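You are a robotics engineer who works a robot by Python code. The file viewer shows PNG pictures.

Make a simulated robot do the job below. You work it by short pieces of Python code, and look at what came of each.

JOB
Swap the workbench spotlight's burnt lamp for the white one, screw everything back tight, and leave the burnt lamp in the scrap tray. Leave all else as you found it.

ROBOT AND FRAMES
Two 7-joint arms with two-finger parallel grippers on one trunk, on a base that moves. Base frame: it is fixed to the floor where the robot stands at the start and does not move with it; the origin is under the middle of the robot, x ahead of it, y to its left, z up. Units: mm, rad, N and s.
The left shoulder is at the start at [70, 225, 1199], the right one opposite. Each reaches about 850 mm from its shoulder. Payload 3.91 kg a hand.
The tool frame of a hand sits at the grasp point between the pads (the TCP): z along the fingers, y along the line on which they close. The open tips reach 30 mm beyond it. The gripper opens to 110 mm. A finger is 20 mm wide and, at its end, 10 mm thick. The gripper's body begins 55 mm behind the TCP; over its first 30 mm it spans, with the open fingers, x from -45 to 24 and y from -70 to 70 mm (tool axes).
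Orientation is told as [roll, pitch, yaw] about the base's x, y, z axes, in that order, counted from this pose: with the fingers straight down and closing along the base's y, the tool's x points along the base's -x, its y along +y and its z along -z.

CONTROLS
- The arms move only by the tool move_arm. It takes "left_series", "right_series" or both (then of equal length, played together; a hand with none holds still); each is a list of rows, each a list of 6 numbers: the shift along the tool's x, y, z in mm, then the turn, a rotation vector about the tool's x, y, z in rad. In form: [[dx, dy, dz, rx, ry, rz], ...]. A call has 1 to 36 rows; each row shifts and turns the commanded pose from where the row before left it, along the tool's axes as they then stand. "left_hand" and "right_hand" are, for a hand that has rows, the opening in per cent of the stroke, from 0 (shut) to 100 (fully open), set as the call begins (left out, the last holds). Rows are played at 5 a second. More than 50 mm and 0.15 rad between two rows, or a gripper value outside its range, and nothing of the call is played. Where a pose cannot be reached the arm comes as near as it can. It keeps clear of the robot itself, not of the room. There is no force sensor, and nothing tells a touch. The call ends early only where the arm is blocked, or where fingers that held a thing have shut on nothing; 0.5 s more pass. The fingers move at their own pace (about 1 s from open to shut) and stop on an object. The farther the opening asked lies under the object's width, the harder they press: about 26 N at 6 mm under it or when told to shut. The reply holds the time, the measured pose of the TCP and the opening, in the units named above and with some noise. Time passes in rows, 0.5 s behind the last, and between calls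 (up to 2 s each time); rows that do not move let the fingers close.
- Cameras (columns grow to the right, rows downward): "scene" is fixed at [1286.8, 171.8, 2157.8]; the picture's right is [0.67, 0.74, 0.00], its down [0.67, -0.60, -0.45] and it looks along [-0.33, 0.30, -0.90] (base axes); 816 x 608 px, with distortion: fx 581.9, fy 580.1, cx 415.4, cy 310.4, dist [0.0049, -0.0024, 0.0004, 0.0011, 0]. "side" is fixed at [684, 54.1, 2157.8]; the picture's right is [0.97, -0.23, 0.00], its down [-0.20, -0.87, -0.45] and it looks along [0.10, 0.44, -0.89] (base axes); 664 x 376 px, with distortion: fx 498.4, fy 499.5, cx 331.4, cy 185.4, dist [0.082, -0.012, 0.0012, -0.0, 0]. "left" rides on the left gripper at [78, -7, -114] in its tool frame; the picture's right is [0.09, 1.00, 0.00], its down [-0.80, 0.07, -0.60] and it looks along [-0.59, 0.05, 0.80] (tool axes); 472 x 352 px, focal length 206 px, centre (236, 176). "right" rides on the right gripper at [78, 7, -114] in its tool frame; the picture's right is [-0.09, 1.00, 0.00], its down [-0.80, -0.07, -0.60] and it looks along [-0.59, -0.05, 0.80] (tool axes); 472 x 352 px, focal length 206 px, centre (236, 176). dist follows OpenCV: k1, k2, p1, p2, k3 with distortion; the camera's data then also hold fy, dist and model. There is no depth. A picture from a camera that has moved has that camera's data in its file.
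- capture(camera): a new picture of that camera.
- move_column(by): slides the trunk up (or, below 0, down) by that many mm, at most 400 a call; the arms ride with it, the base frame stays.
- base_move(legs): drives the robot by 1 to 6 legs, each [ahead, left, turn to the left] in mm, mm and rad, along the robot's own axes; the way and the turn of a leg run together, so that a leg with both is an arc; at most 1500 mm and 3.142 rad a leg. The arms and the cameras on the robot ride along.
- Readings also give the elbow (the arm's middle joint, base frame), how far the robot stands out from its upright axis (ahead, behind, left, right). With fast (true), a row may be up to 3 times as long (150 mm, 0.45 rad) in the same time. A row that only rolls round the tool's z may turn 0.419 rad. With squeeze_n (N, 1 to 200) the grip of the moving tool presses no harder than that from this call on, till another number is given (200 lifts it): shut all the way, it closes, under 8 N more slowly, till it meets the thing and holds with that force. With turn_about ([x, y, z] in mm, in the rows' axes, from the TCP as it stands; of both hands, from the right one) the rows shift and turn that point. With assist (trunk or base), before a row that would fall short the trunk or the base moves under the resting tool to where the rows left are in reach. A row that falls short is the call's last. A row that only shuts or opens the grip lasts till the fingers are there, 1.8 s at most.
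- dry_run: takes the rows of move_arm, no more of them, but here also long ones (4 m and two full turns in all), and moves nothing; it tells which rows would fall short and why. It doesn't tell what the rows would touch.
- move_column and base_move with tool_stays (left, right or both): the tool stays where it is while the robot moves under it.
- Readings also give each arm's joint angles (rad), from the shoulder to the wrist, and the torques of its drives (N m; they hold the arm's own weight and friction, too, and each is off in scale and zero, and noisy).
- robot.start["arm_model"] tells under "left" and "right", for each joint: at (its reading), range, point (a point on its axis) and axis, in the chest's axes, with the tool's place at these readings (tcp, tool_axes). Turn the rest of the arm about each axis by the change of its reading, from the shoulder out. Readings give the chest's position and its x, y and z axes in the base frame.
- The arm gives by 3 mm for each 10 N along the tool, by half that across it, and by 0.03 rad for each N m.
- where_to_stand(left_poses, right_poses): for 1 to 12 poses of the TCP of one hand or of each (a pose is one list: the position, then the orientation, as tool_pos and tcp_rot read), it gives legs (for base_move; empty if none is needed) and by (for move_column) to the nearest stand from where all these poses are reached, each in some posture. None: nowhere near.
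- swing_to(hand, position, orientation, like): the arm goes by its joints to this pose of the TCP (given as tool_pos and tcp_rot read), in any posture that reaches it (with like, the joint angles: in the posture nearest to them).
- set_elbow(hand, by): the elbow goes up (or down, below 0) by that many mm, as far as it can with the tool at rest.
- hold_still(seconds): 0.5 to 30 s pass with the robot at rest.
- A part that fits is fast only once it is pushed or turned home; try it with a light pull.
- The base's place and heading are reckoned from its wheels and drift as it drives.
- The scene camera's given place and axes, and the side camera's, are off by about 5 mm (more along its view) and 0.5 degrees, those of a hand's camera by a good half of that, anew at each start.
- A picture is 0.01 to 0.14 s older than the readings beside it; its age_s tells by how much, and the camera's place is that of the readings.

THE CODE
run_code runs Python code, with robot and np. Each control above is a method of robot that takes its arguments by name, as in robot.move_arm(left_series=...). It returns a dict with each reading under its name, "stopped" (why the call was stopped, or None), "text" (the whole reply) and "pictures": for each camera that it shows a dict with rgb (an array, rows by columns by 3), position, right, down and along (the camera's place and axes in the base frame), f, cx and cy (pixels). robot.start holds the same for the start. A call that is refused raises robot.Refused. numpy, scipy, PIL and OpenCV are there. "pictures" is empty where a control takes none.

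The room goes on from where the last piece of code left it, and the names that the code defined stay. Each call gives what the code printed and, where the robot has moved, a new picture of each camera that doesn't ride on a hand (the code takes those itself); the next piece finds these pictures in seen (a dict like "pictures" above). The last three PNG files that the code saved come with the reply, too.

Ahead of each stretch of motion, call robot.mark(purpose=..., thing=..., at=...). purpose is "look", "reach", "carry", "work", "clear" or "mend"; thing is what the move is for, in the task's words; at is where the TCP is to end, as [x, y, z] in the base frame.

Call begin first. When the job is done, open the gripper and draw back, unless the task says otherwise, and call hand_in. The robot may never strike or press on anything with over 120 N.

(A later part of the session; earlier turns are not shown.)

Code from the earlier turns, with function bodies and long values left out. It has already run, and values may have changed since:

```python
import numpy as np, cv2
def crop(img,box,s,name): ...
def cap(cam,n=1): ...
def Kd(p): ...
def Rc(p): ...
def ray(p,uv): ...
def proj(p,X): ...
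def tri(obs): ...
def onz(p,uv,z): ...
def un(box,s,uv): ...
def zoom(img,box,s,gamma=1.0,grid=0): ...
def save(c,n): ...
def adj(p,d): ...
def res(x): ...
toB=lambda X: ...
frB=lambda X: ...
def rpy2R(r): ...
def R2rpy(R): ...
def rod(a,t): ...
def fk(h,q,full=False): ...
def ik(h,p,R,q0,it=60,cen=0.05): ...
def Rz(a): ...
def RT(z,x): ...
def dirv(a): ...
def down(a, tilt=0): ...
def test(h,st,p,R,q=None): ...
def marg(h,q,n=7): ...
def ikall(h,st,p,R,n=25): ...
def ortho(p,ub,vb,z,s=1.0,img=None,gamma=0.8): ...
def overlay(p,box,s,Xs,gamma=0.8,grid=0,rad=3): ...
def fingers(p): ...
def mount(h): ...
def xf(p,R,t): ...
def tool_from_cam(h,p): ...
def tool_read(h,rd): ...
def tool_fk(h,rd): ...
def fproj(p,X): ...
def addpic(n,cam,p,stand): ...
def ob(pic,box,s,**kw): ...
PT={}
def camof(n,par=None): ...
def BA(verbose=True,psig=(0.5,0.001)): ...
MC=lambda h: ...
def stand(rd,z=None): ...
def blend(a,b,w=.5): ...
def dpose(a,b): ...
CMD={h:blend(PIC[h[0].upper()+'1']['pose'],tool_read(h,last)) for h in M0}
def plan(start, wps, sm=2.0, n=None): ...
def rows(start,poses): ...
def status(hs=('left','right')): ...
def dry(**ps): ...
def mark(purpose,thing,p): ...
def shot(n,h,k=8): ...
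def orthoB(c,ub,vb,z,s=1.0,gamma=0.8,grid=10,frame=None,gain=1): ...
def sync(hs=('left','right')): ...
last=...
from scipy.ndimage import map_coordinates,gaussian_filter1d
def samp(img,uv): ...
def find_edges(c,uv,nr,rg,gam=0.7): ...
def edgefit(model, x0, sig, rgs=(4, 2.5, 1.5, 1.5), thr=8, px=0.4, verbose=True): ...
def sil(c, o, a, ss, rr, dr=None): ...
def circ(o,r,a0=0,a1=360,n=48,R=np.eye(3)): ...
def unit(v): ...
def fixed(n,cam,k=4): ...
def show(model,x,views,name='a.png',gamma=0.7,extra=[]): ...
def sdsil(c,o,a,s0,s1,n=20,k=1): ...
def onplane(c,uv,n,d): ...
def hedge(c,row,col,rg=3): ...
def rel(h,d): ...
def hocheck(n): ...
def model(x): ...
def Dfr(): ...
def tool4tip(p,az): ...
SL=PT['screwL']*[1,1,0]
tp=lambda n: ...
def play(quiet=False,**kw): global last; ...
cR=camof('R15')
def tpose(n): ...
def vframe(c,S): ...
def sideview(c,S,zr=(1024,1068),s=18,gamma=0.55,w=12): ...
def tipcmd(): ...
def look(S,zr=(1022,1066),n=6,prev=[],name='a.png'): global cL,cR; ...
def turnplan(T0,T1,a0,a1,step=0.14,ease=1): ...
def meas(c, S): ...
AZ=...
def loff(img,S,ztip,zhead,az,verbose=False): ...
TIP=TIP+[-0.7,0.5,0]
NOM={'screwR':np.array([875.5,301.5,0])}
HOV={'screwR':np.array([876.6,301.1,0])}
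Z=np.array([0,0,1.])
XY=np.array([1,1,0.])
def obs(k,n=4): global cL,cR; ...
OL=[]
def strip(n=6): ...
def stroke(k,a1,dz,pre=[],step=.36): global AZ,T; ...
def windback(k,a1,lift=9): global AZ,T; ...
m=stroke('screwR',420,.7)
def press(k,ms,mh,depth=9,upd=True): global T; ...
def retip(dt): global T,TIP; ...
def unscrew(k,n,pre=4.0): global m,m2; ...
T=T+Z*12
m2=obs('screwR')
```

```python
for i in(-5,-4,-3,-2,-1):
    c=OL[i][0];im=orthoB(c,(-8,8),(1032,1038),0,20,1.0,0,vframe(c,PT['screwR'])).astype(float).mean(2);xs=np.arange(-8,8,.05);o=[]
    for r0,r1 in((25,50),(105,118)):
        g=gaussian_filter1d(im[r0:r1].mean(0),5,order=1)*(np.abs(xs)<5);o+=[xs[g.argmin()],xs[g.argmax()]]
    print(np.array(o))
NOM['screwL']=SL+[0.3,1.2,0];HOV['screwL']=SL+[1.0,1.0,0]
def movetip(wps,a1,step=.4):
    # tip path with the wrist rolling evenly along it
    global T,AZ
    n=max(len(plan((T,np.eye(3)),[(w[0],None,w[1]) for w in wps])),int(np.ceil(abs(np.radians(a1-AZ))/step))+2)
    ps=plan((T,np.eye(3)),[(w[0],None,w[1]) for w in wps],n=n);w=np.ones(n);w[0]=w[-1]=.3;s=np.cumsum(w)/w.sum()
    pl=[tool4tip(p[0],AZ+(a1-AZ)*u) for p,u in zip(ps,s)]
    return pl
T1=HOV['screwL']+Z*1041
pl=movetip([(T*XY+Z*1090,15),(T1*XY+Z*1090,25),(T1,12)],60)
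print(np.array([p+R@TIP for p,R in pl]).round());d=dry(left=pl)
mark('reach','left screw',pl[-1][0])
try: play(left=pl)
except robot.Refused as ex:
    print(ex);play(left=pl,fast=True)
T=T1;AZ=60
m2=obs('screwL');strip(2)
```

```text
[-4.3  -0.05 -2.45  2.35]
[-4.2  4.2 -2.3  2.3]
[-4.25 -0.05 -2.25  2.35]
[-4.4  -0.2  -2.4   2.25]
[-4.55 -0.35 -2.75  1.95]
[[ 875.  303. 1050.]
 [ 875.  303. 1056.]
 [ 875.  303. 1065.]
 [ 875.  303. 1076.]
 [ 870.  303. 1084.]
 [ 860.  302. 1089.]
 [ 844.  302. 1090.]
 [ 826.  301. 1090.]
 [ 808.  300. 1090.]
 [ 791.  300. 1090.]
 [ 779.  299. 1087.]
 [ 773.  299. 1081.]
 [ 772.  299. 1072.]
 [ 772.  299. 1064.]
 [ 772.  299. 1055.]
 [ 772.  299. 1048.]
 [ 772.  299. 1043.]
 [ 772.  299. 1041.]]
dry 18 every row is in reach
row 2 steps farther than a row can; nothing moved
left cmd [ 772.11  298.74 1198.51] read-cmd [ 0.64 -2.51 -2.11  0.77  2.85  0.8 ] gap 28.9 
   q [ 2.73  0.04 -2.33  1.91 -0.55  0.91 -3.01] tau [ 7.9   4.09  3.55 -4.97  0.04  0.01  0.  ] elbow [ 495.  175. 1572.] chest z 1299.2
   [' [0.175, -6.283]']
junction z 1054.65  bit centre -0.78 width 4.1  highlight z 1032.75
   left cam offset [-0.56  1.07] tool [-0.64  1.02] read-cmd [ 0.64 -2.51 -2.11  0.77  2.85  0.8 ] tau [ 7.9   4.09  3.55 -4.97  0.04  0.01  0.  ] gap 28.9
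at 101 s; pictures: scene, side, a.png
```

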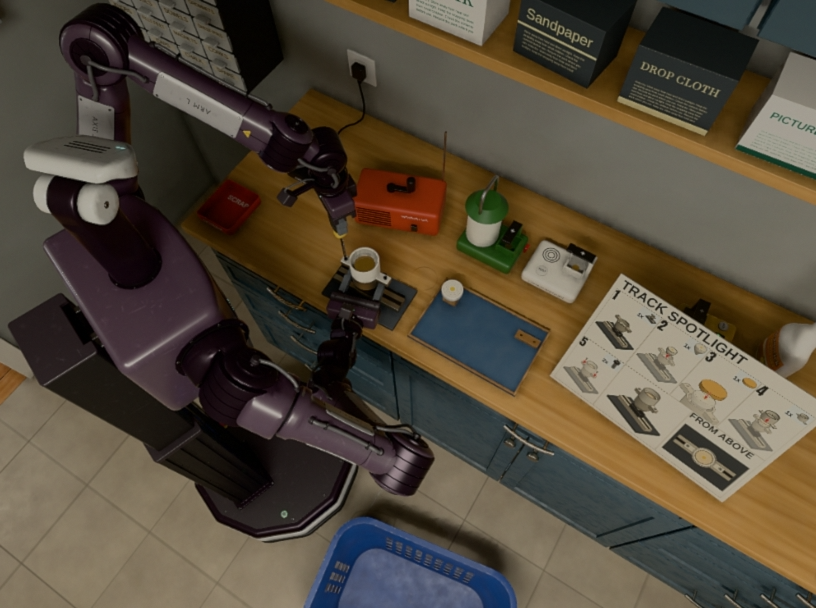

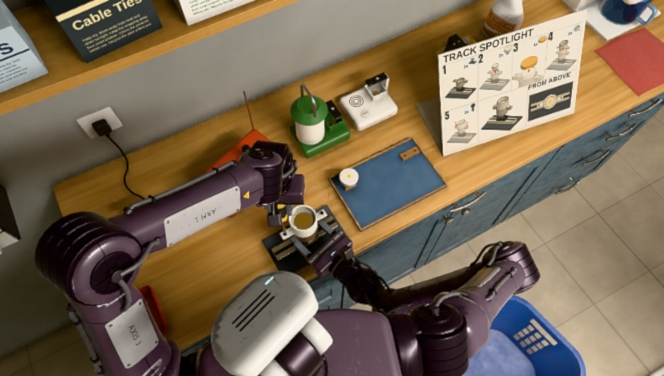

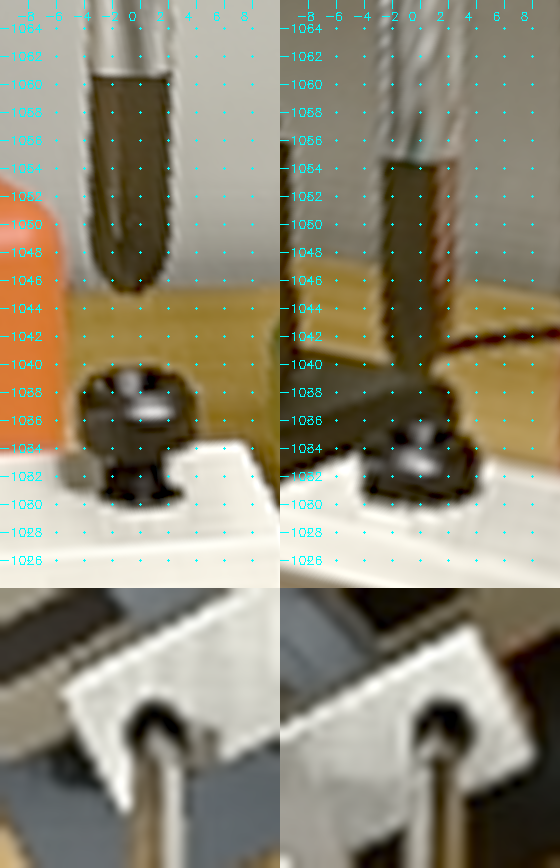

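```python
_meas=meas
def meas(c,S):
    s=20;zr=(1026,1072);im=orthoB(c,(-8,8),zr,0,s,1.0,0,vframe(c,S)).astype(float).mean(2)
    zs=np.arange(zr[1],zr[0],-1/s);xs=np.arange(-8,8,1/s)
    col=im[:,(xs>-2)&(xs<2.0)].mean(1);g=gaussian_filter1d(col,6,order=1);i=np.argmin(np.where(zs>1044,g,0));zj=zs[i]
    row=im[(zs<zj-.8)&(zs>zj-2.5)].mean(0);g=gaussian_filter1d(row,5,order=1)
    sc=g[116:]-g[:-116];xc=xs[58+sc.argmax()]
    col=gaussian_filter1d(im[:,(xs>-.8)&(xs<1.8)].mean(1),3)
    h=col-gaussian_filter1d(col,25);h[(zs<1032.2)|(zs>min(1038,zj-13.2))]=-99
    print('junction z %.2f  bit centre %.2f  highlight z %.2f'%(zj,xc,zs[h.argmax()]))
    return zj,xc,zs[h.argmax()]
m2=meas(cR,PT['screwL'])+m2[3:]
m=(1047.1,0,1032.75,np.zeros(3),np.zeros(3))
pl=press('screwL',m,m2,12.3);mark('work','left screw',pl[-1][0])
play(left=pl,quiet=True);m=obs('screwL');strip(2)
```

```text
junction z 1054.60  bit centre -0.05  highlight z 1032.75
correction [-0.66  0.99]
junction z 1048.15  bit centre 0.40  highlight z 1032.75
   left cam offset [-0.3  -0.18] tool [0.3  0.17] read-cmd [ 0.81 -2.    4.49 -0.96  3.85  2.8 ] tau [ 5.09  2.24  1.69 -2.26  0.3  -0.61 -0.02] gap 28.9
at 102 s; pictures: scene, side, a.png
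```

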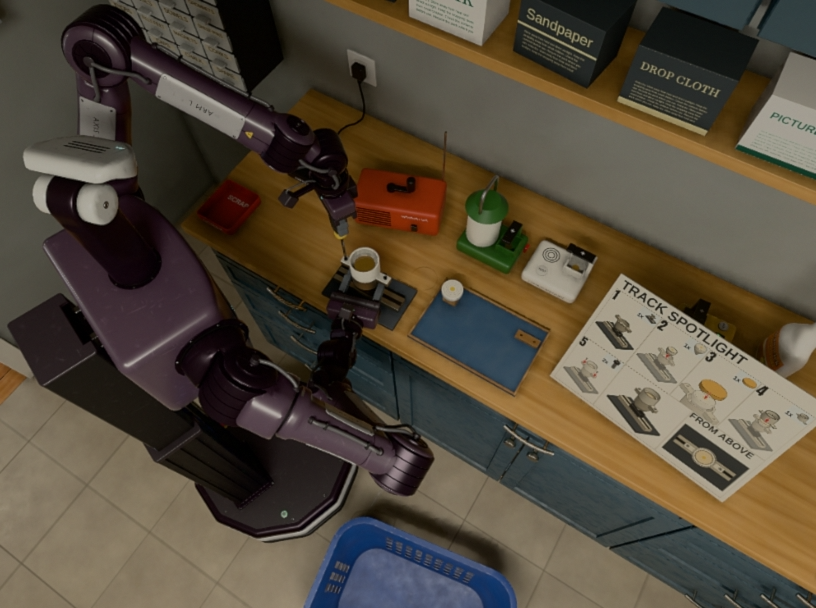

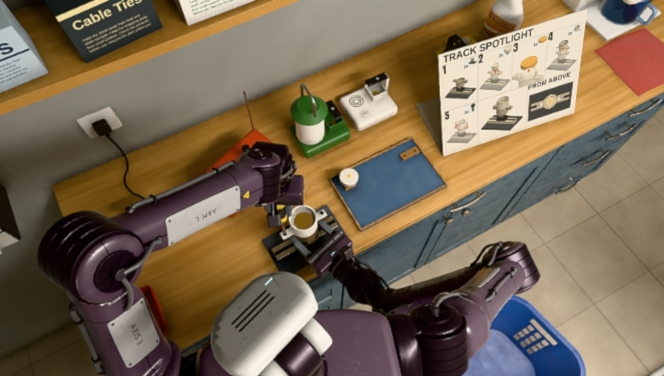

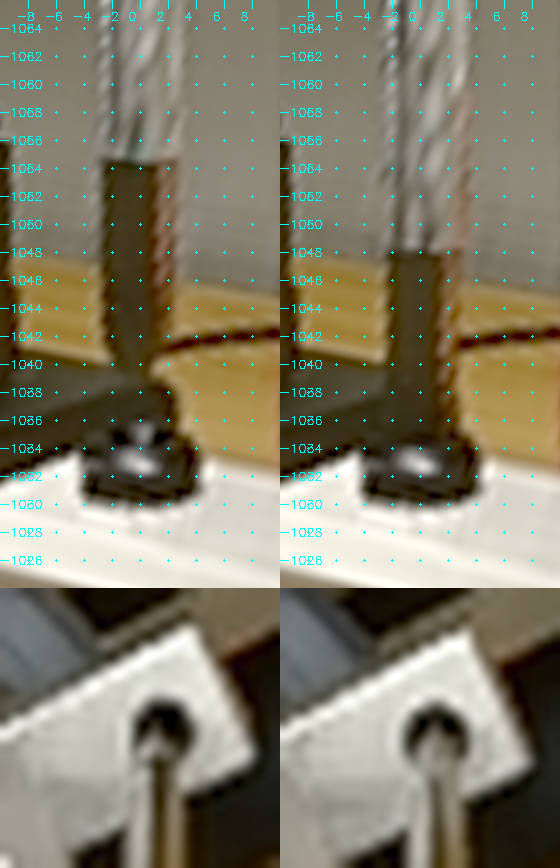

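```python
NOM['screwL']=SL+[-0.2,2.0,0]
Tn=NOM['screwL']+Z*T[2]
pre=turnplan(T,Tn,60,150,0.16);T=Tn;AZ=150
m=stroke('screwL',420,1.0,pre);strip(3);status(('left',))
```

```text
turned
junction z 1047.85  bit centre 0.30  highlight z 1033.45
   left cam offset [0.32 1.42] tool [-1.39  0.43] read-cmd [-0.08 -2.63  2.49 -8.79  0.3  -3.13] tau [ 7.78  0.92  5.51 -2.31  0.45 -0.63 -0.03] gap 28.9
left cmd [ 770.91  299.74 1187.21] read-cmd [-0.08 -2.63  2.49 -8.79  0.3  -3.13] gap 28.9 
   q [ 2.31  0.23 -1.88  1.81 -1.27  0.68  2.95] tau [ 7.78  0.92  5.51 -2.31  0.45 -0.63 -0.03] elbow [ 476.  275. 1494.] chest z 1299.1
at 108 s; pictures: scene, side, a.png
```

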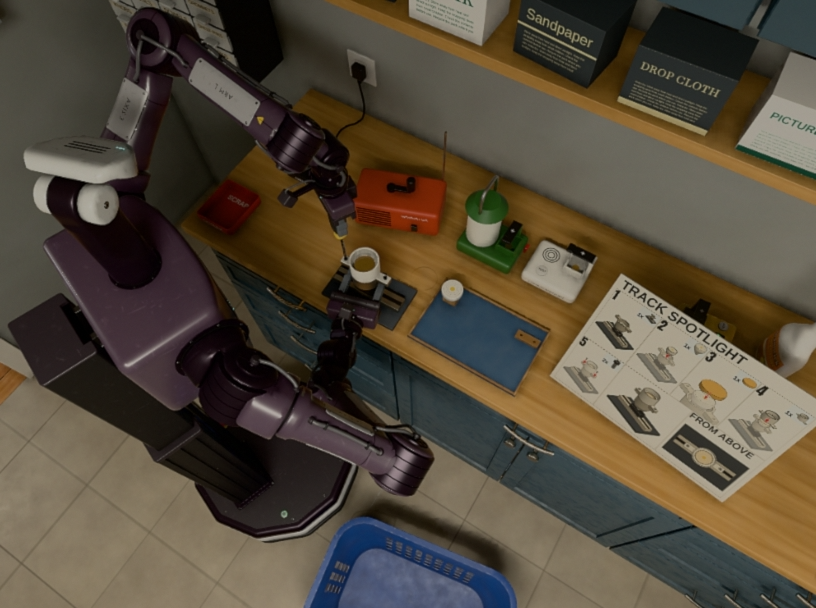

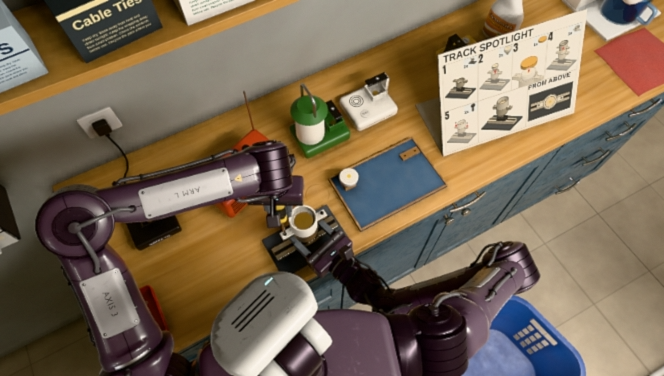

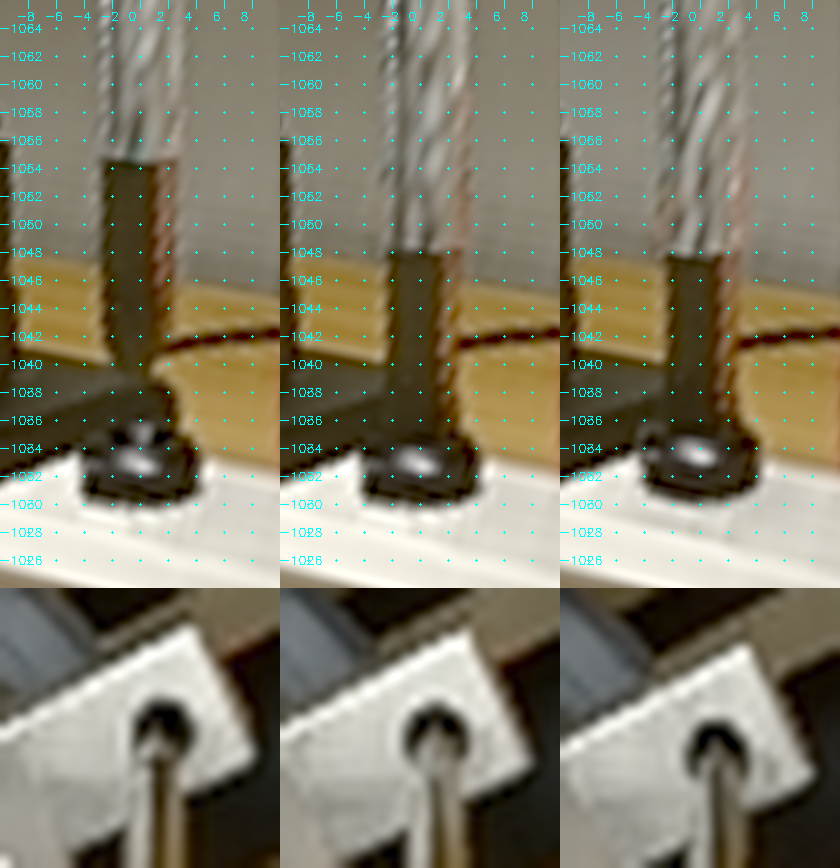

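```python
m2=windback('screwL',60,9.6)
unscrew('screwL',3,4.6)
```

```text
wound back
junction z 1054.15  bit centre 1.85  highlight z 1033.45
   left cam offset [-0.78 -0.04] tool [0.43 0.65] read-cmd [ 0.28  0.69 -1.51 -0.95  3.85 -3.2 ] tau [ 8.26  3.6   3.21 -4.56  0.11  0.   -0.05] gap 28.9
correction [-0.98 -1.36]
turned
junction z 1048.70  bit centre 0.40  highlight z 1034.20
   left cam offset [-0.52  0.44] tool [-0.13  0.67] read-cmd [ 0.32 -1.6   3.59 -6.05  1.04 -6.15] tau [ 6.96  1.34  5.05 -2.44  0.34 -0.58 -0.01] gap 28.9
wound back
junction z 1053.85  bit centre -0.25  highlight z 1034.20
   left cam offset [-0.08  0.76] tool [-0.61  0.45] read-cmd [ 1.23 -1.67 -1.01  1.9   6.82  2.76] tau [ 7.86  4.11  3.47 -5.    0.05  0.04 -0.01] gap 28.9
correction [0.5  0.36]
turned
junction z 1049.40  bit centre 0.20  highlight z 1035.10
   left cam offset [-0.47  0.51] tool [-0.21  0.67] read-cmd [ 1.61 -1.15  2.74 -4.92  4.99 -1.2 ] tau [ 8.03  1.37  5.67 -2.43  0.61 -0.7  -0.03] gap 28.9
wound back
junction z 1055.00  bit centre 1.10  highlight z 1035.15
   left cam offset [-1.09 -0.22] tool [0.74 0.84] read-cmd [ 2.09 -0.3  -0.96  1.01 -0.75 -2.18] tau [ 8.55  4.09  3.62 -4.79  0.16 -0.14 -0.01] gap 28.9
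correction [-0.6  -0.72]
turned
junction z 1050.25  bit centre 0.30  highlight z 1036.05
   left cam offset [-0.76  0.15] tool [0.25 0.74] read-cmd [ 2.52 -1.94  4.64 -5.27  6.36 -5.21] tau [ 7.53  1.7   6.03 -2.51  0.57 -0.52 -0.03] gap 28.9
wound back
junction z 1054.50  bit centre -0.55  highlight z 1036.10
   left cam offset [-0.71  1.52] tool [-0.97  1.37] read-cmd [ 0.87 -1.82  0.94  1.37 -2.11 -2.17] tau [ 7.78  3.23  3.29 -4.8   0.11  0.04 -0.11] gap 28.9
at 140 s; pictures: scene, side, a.png
```

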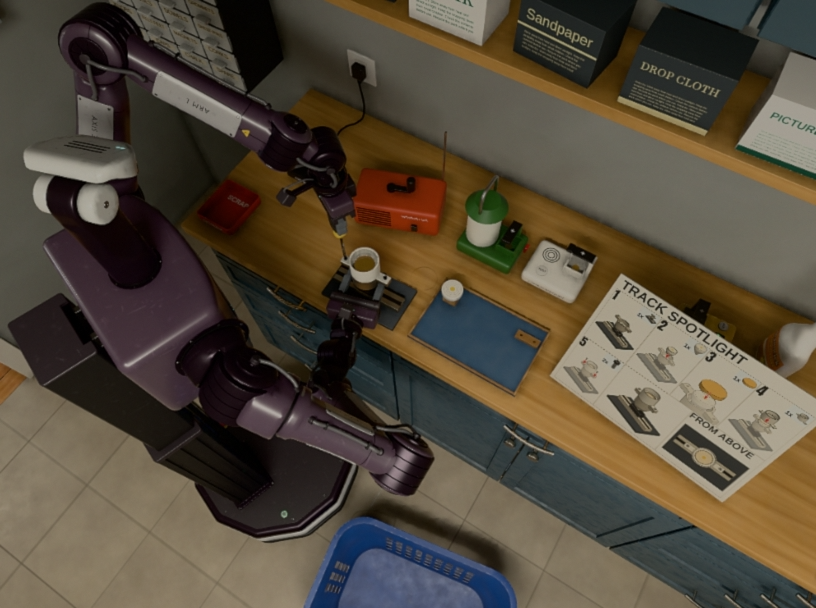

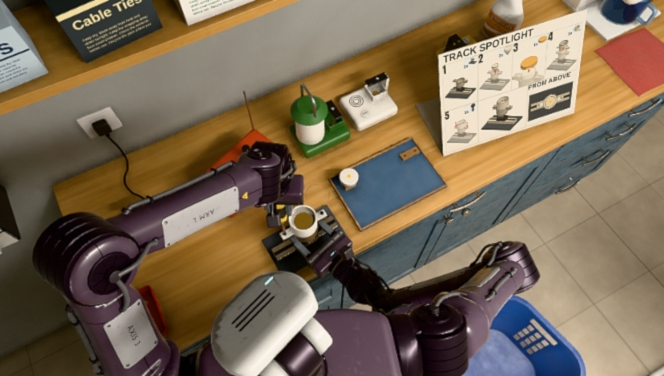

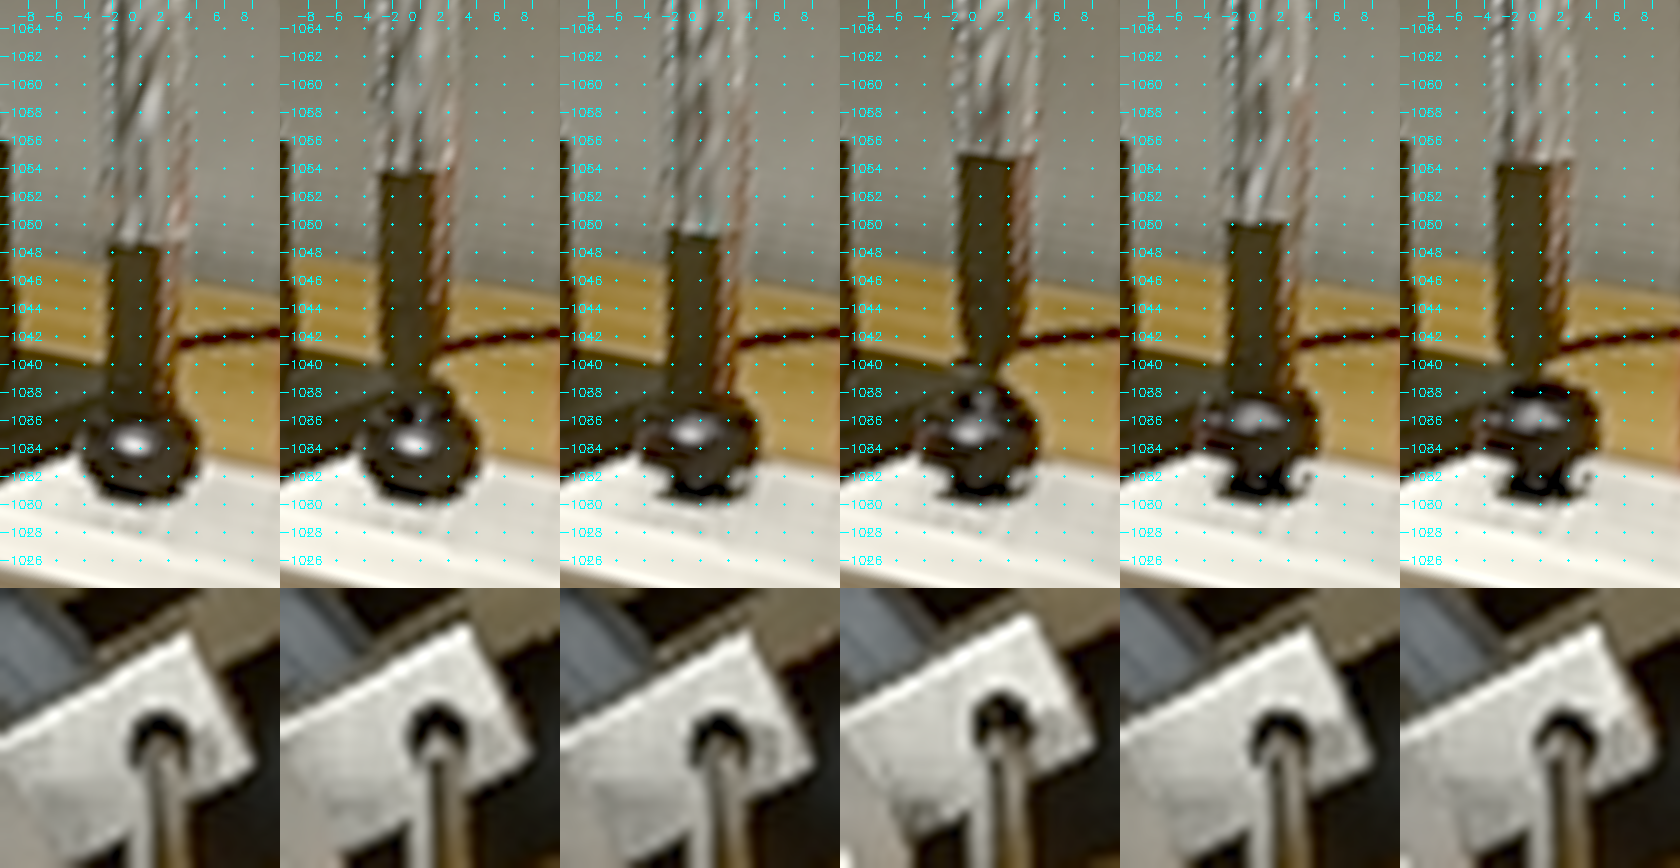

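```python
m=stroke('screwL',425,.9,press('screwL',m,m2,m2[0]-m[0]+4.6));strip(4)
p,R=tool_read('left',last);print(p+R@TIP,T)
```

```text
correction [0.03 1.35]
turned
junction z 1051.05  bit centre 0.50  highlight z 1036.75
   left cam offset [-0.35  0.56] tool [-0.36  0.55] read-cmd [ 1.38 -2.23  4.39 -6.67  4.05  0.55] tau [ 8.61  2.12  7.04 -3.16  0.26 -0.53 -0.07] gap 28.9
[ 771.73  296.51 1035.5 ] [ 770.99  299.79 1031.1 ]
at 145 s; pictures: scene, side, a.png
```

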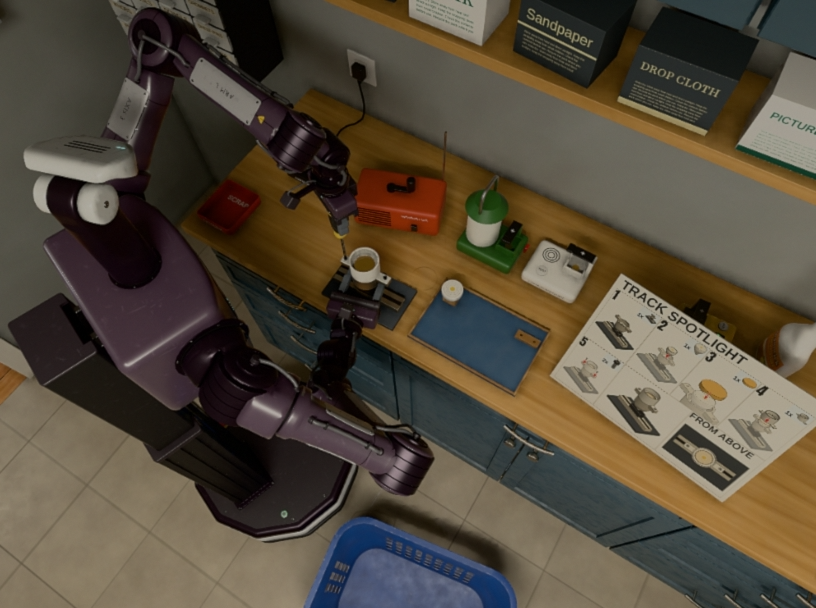

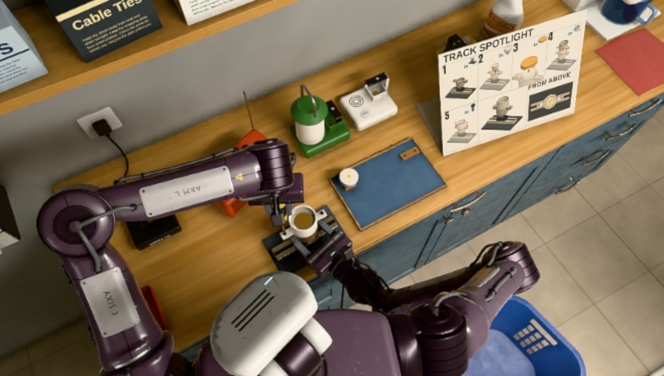

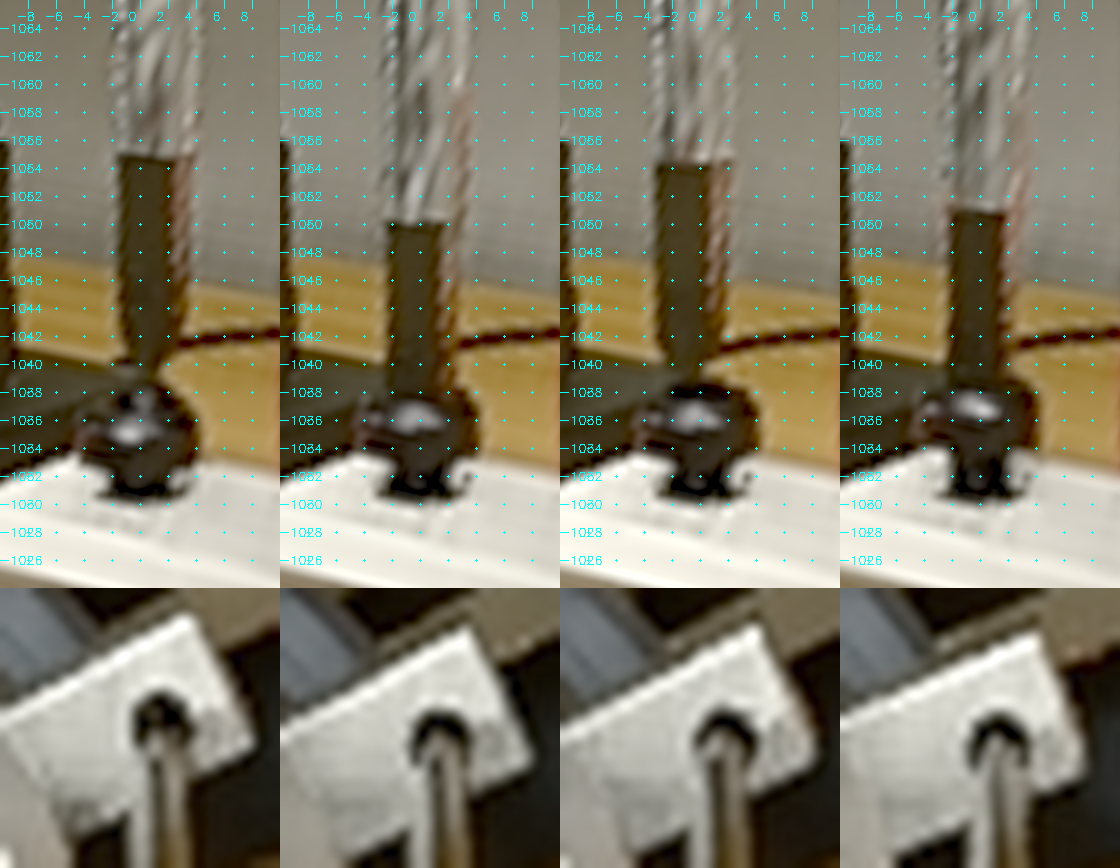

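```python
HOV60=dict(HOV);HOV['screwL']=NOM['screwL']+[-.5,0,0]
m2=windback('screwL',245,10.3)
m=stroke('screwL',425,.3,press('screwL',m,m2,m2[0]-m[0]+4.0,False));strip(4)
```

```text
wound back
junction z 1058.95  bit centre 3.55  highlight z 1036.75
   left cam offset [-1.96 -2.59] tool [-3.17 -0.68] read-cmd [ 1.18 -0.71  0.29 -1.07  0.66 -1.85] tau [ 9.02  3.46  5.54 -4.46  0.07 -0.21 -0.06] gap 28.9
correction [-2.29 -2.02]
Traceback (most recent call last):
  File "code54", line 4, in <module>
    m=stroke('screwL',425,.3,press('screwL',m,m2,m2[0]-m[0]+4.0,False));strip(4)
                             ~~~~~^^^^^^^^^^^^^^^^^^^^^^^^^^^^^^^^^^^^
  File "code46", line 6, in press
    assert np.linalg.norm(d)<3
           ^^^^^^^^^^^^^^^^^^^
AssertionError
at 148 s; pictures: scene, side
```

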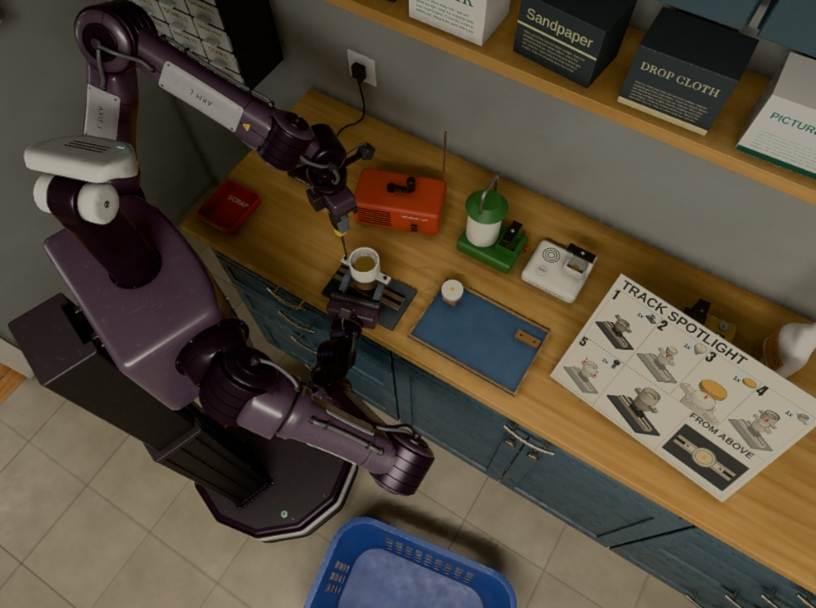

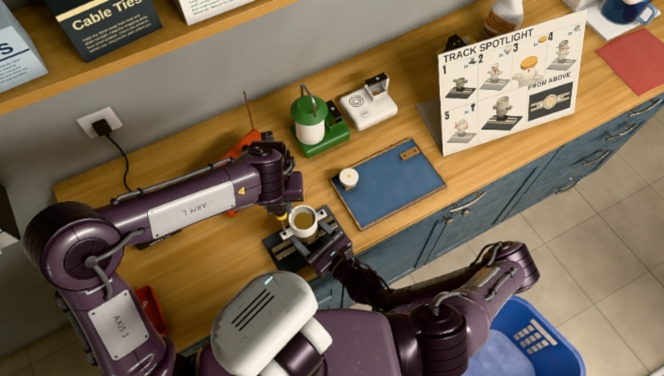

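```python
print(HOV60,HOV,NOM)
def press(k,ms,mh,depth=9,upd=True,lim=3):
    global T
    e=vframe(cR,PT[k])[1][:,0];d=mh[3]-(tool4tip(T,AZ)[1]@ms[4])*XY
    d=d+e*0.7*((ms[1]-mh[1])-d@e);print('correction',d[:2])
    assert np.linalg.norm(d)<lim
    T1=T+d-Z*.7;T2=T+d-Z*depth;T=T2
    if upd: HOV[k]=HOV[k]+0.5*d
    return [tool4tip(T1,AZ),tool4tip((T1+T2)/2,AZ),tool4tip(T2,AZ)]
play(left=press('screwL',m,m2,m2[0]-m[0]+3.5,False,4),quiet=True)
m3=obs('screwL')
if abs(m3[0]-m[0])<.5:
    NOM['screwL']=(NOM['screwL']+T*XY)/2
    m=stroke('screwL',425,.2)
strip(4)
```

```text
{'screwR': array([877.05, 301.3 ,   0.  ]), 'screwL': array([770.99, 299.22,   0.  ])} {'screwR': array([877.05, 301.3 ,   0.  ]), 'screwL': array([770.49, 299.79,   0.  ])} {'screwR': array([875.5, 301.5,   0. ]), 'screwL': array([770.99, 299.79,   0.  ])}
correction [-2.29 -2.02]
junction z 1051.15  bit centre 0.50  highlight z 1036.75
   left cam offset [ 0.34 -0.55] tool [-0.35  0.54] read-cmd [ 2.24 -0.73  4.09 -0.58 -0.67  2.14] tau [ 7.38  1.64  4.04 -2.99  0.08 -0.31 -0.07] gap 28.9
turned
junction z 1051.20  bit centre 0.75  highlight z 1036.80
   left cam offset [-0.32  0.74] tool [-0.54  0.6 ] read-cmd [ 1.66 -0.78  4.69 -6.54 -0.42 -0.41] tau [ 8.15  1.91  6.27 -2.45  0.06 -0.54 -0.02] gap 28.9
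at 152 s; pictures: scene, side, a.png
```

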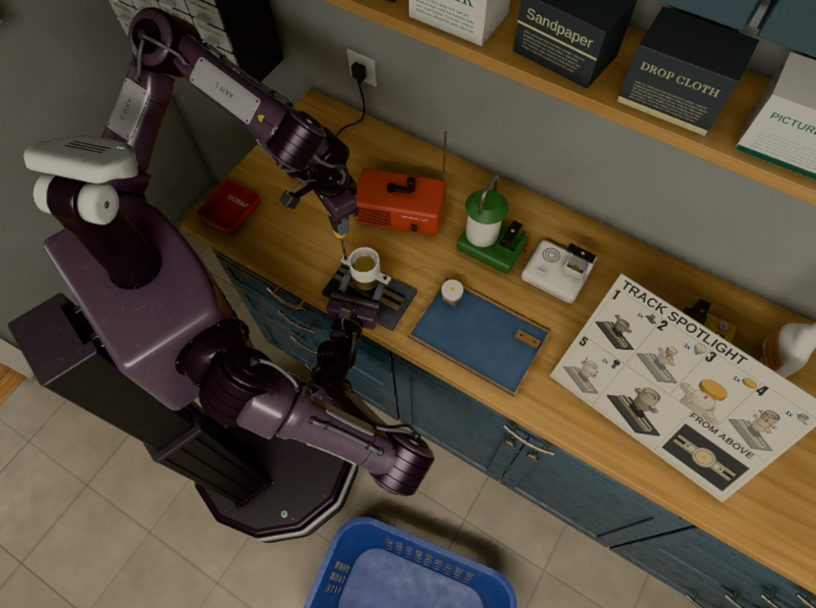

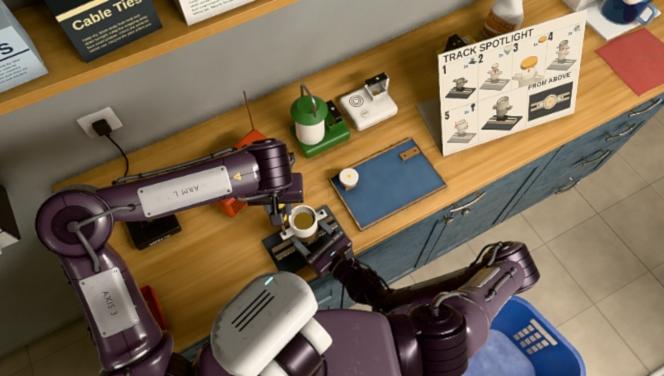

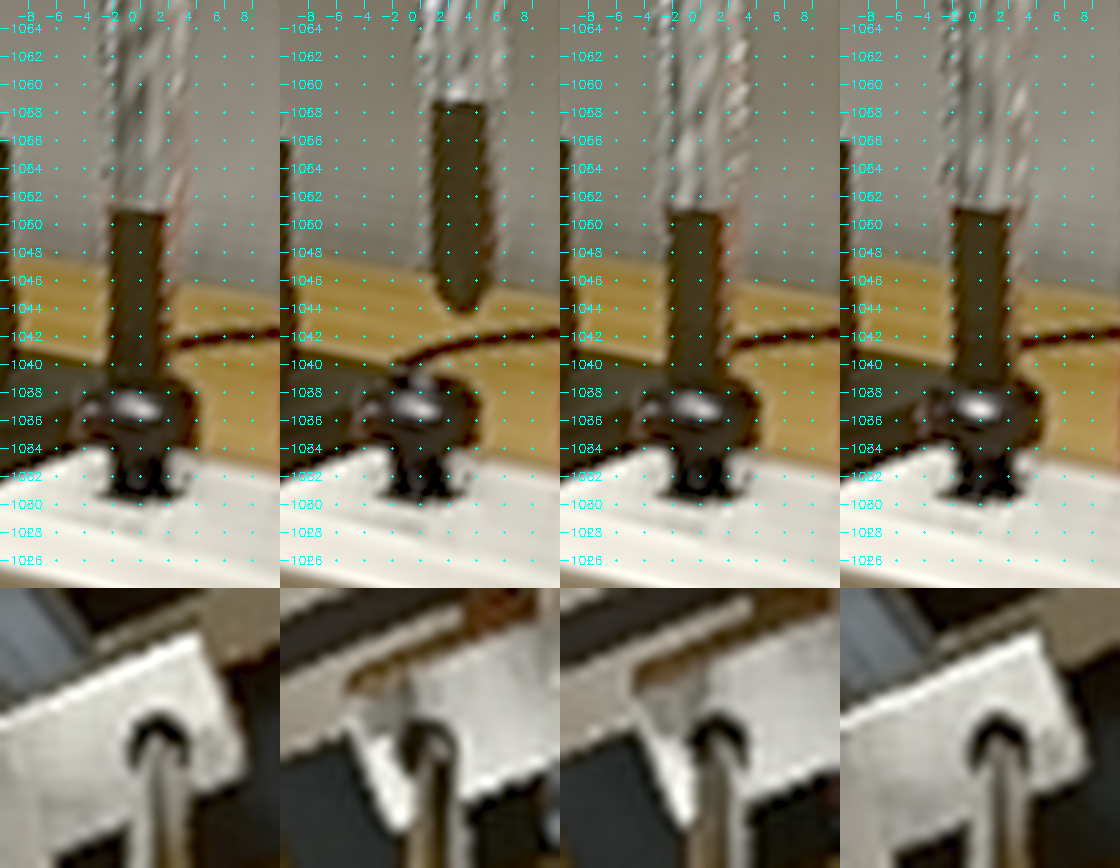

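```python
cS=camof('S0');cD=camof('D0')
TL=tri([(cS,np.array((621,273.5))),(cD,un((425,0),6,(75,328)))])[0];BL=tri([(cS,np.array((549.7,375.5))),(cD,un((425,0),6,(109,940)))])[0];BR=tri([(cS,np.array((722,501.5))),(cD,un((425,0),6,(895,678)))])[0]
ex=unit(BR-BL);ey=unit(TL-BL-ex*((TL-BL)@ex));Fc=(BL,np.array([ex,ey,np.cross(ex,ey)]).T);print(TL,BL,BR,np.linalg.norm(BR-BL),np.linalg.norm(TL-BL))
save(orthoB(cS,(0,375),(0,300),0,4.5,0.7,0,Fc),'a.png')
save(np.hstack([orthoB(c,(45,100),(85,140),0,14,0.9,0,Fc) for c in(cS,cD)]),'b.png')
save(np.vstack([orthoB(c,(90,290),(130,265),0,7,1.3,0,Fc,g) for c,g in((cS,1.4),(cD,1))]),'c.png')
```

```text
[1307.09  484.74 1176.48] [1285.27  335.66  914.11] [1699.44  271.06  919.14] 419.20865516827166 302.5608916563677
at 152 s; pictures: a.png, b.png, c.png
```

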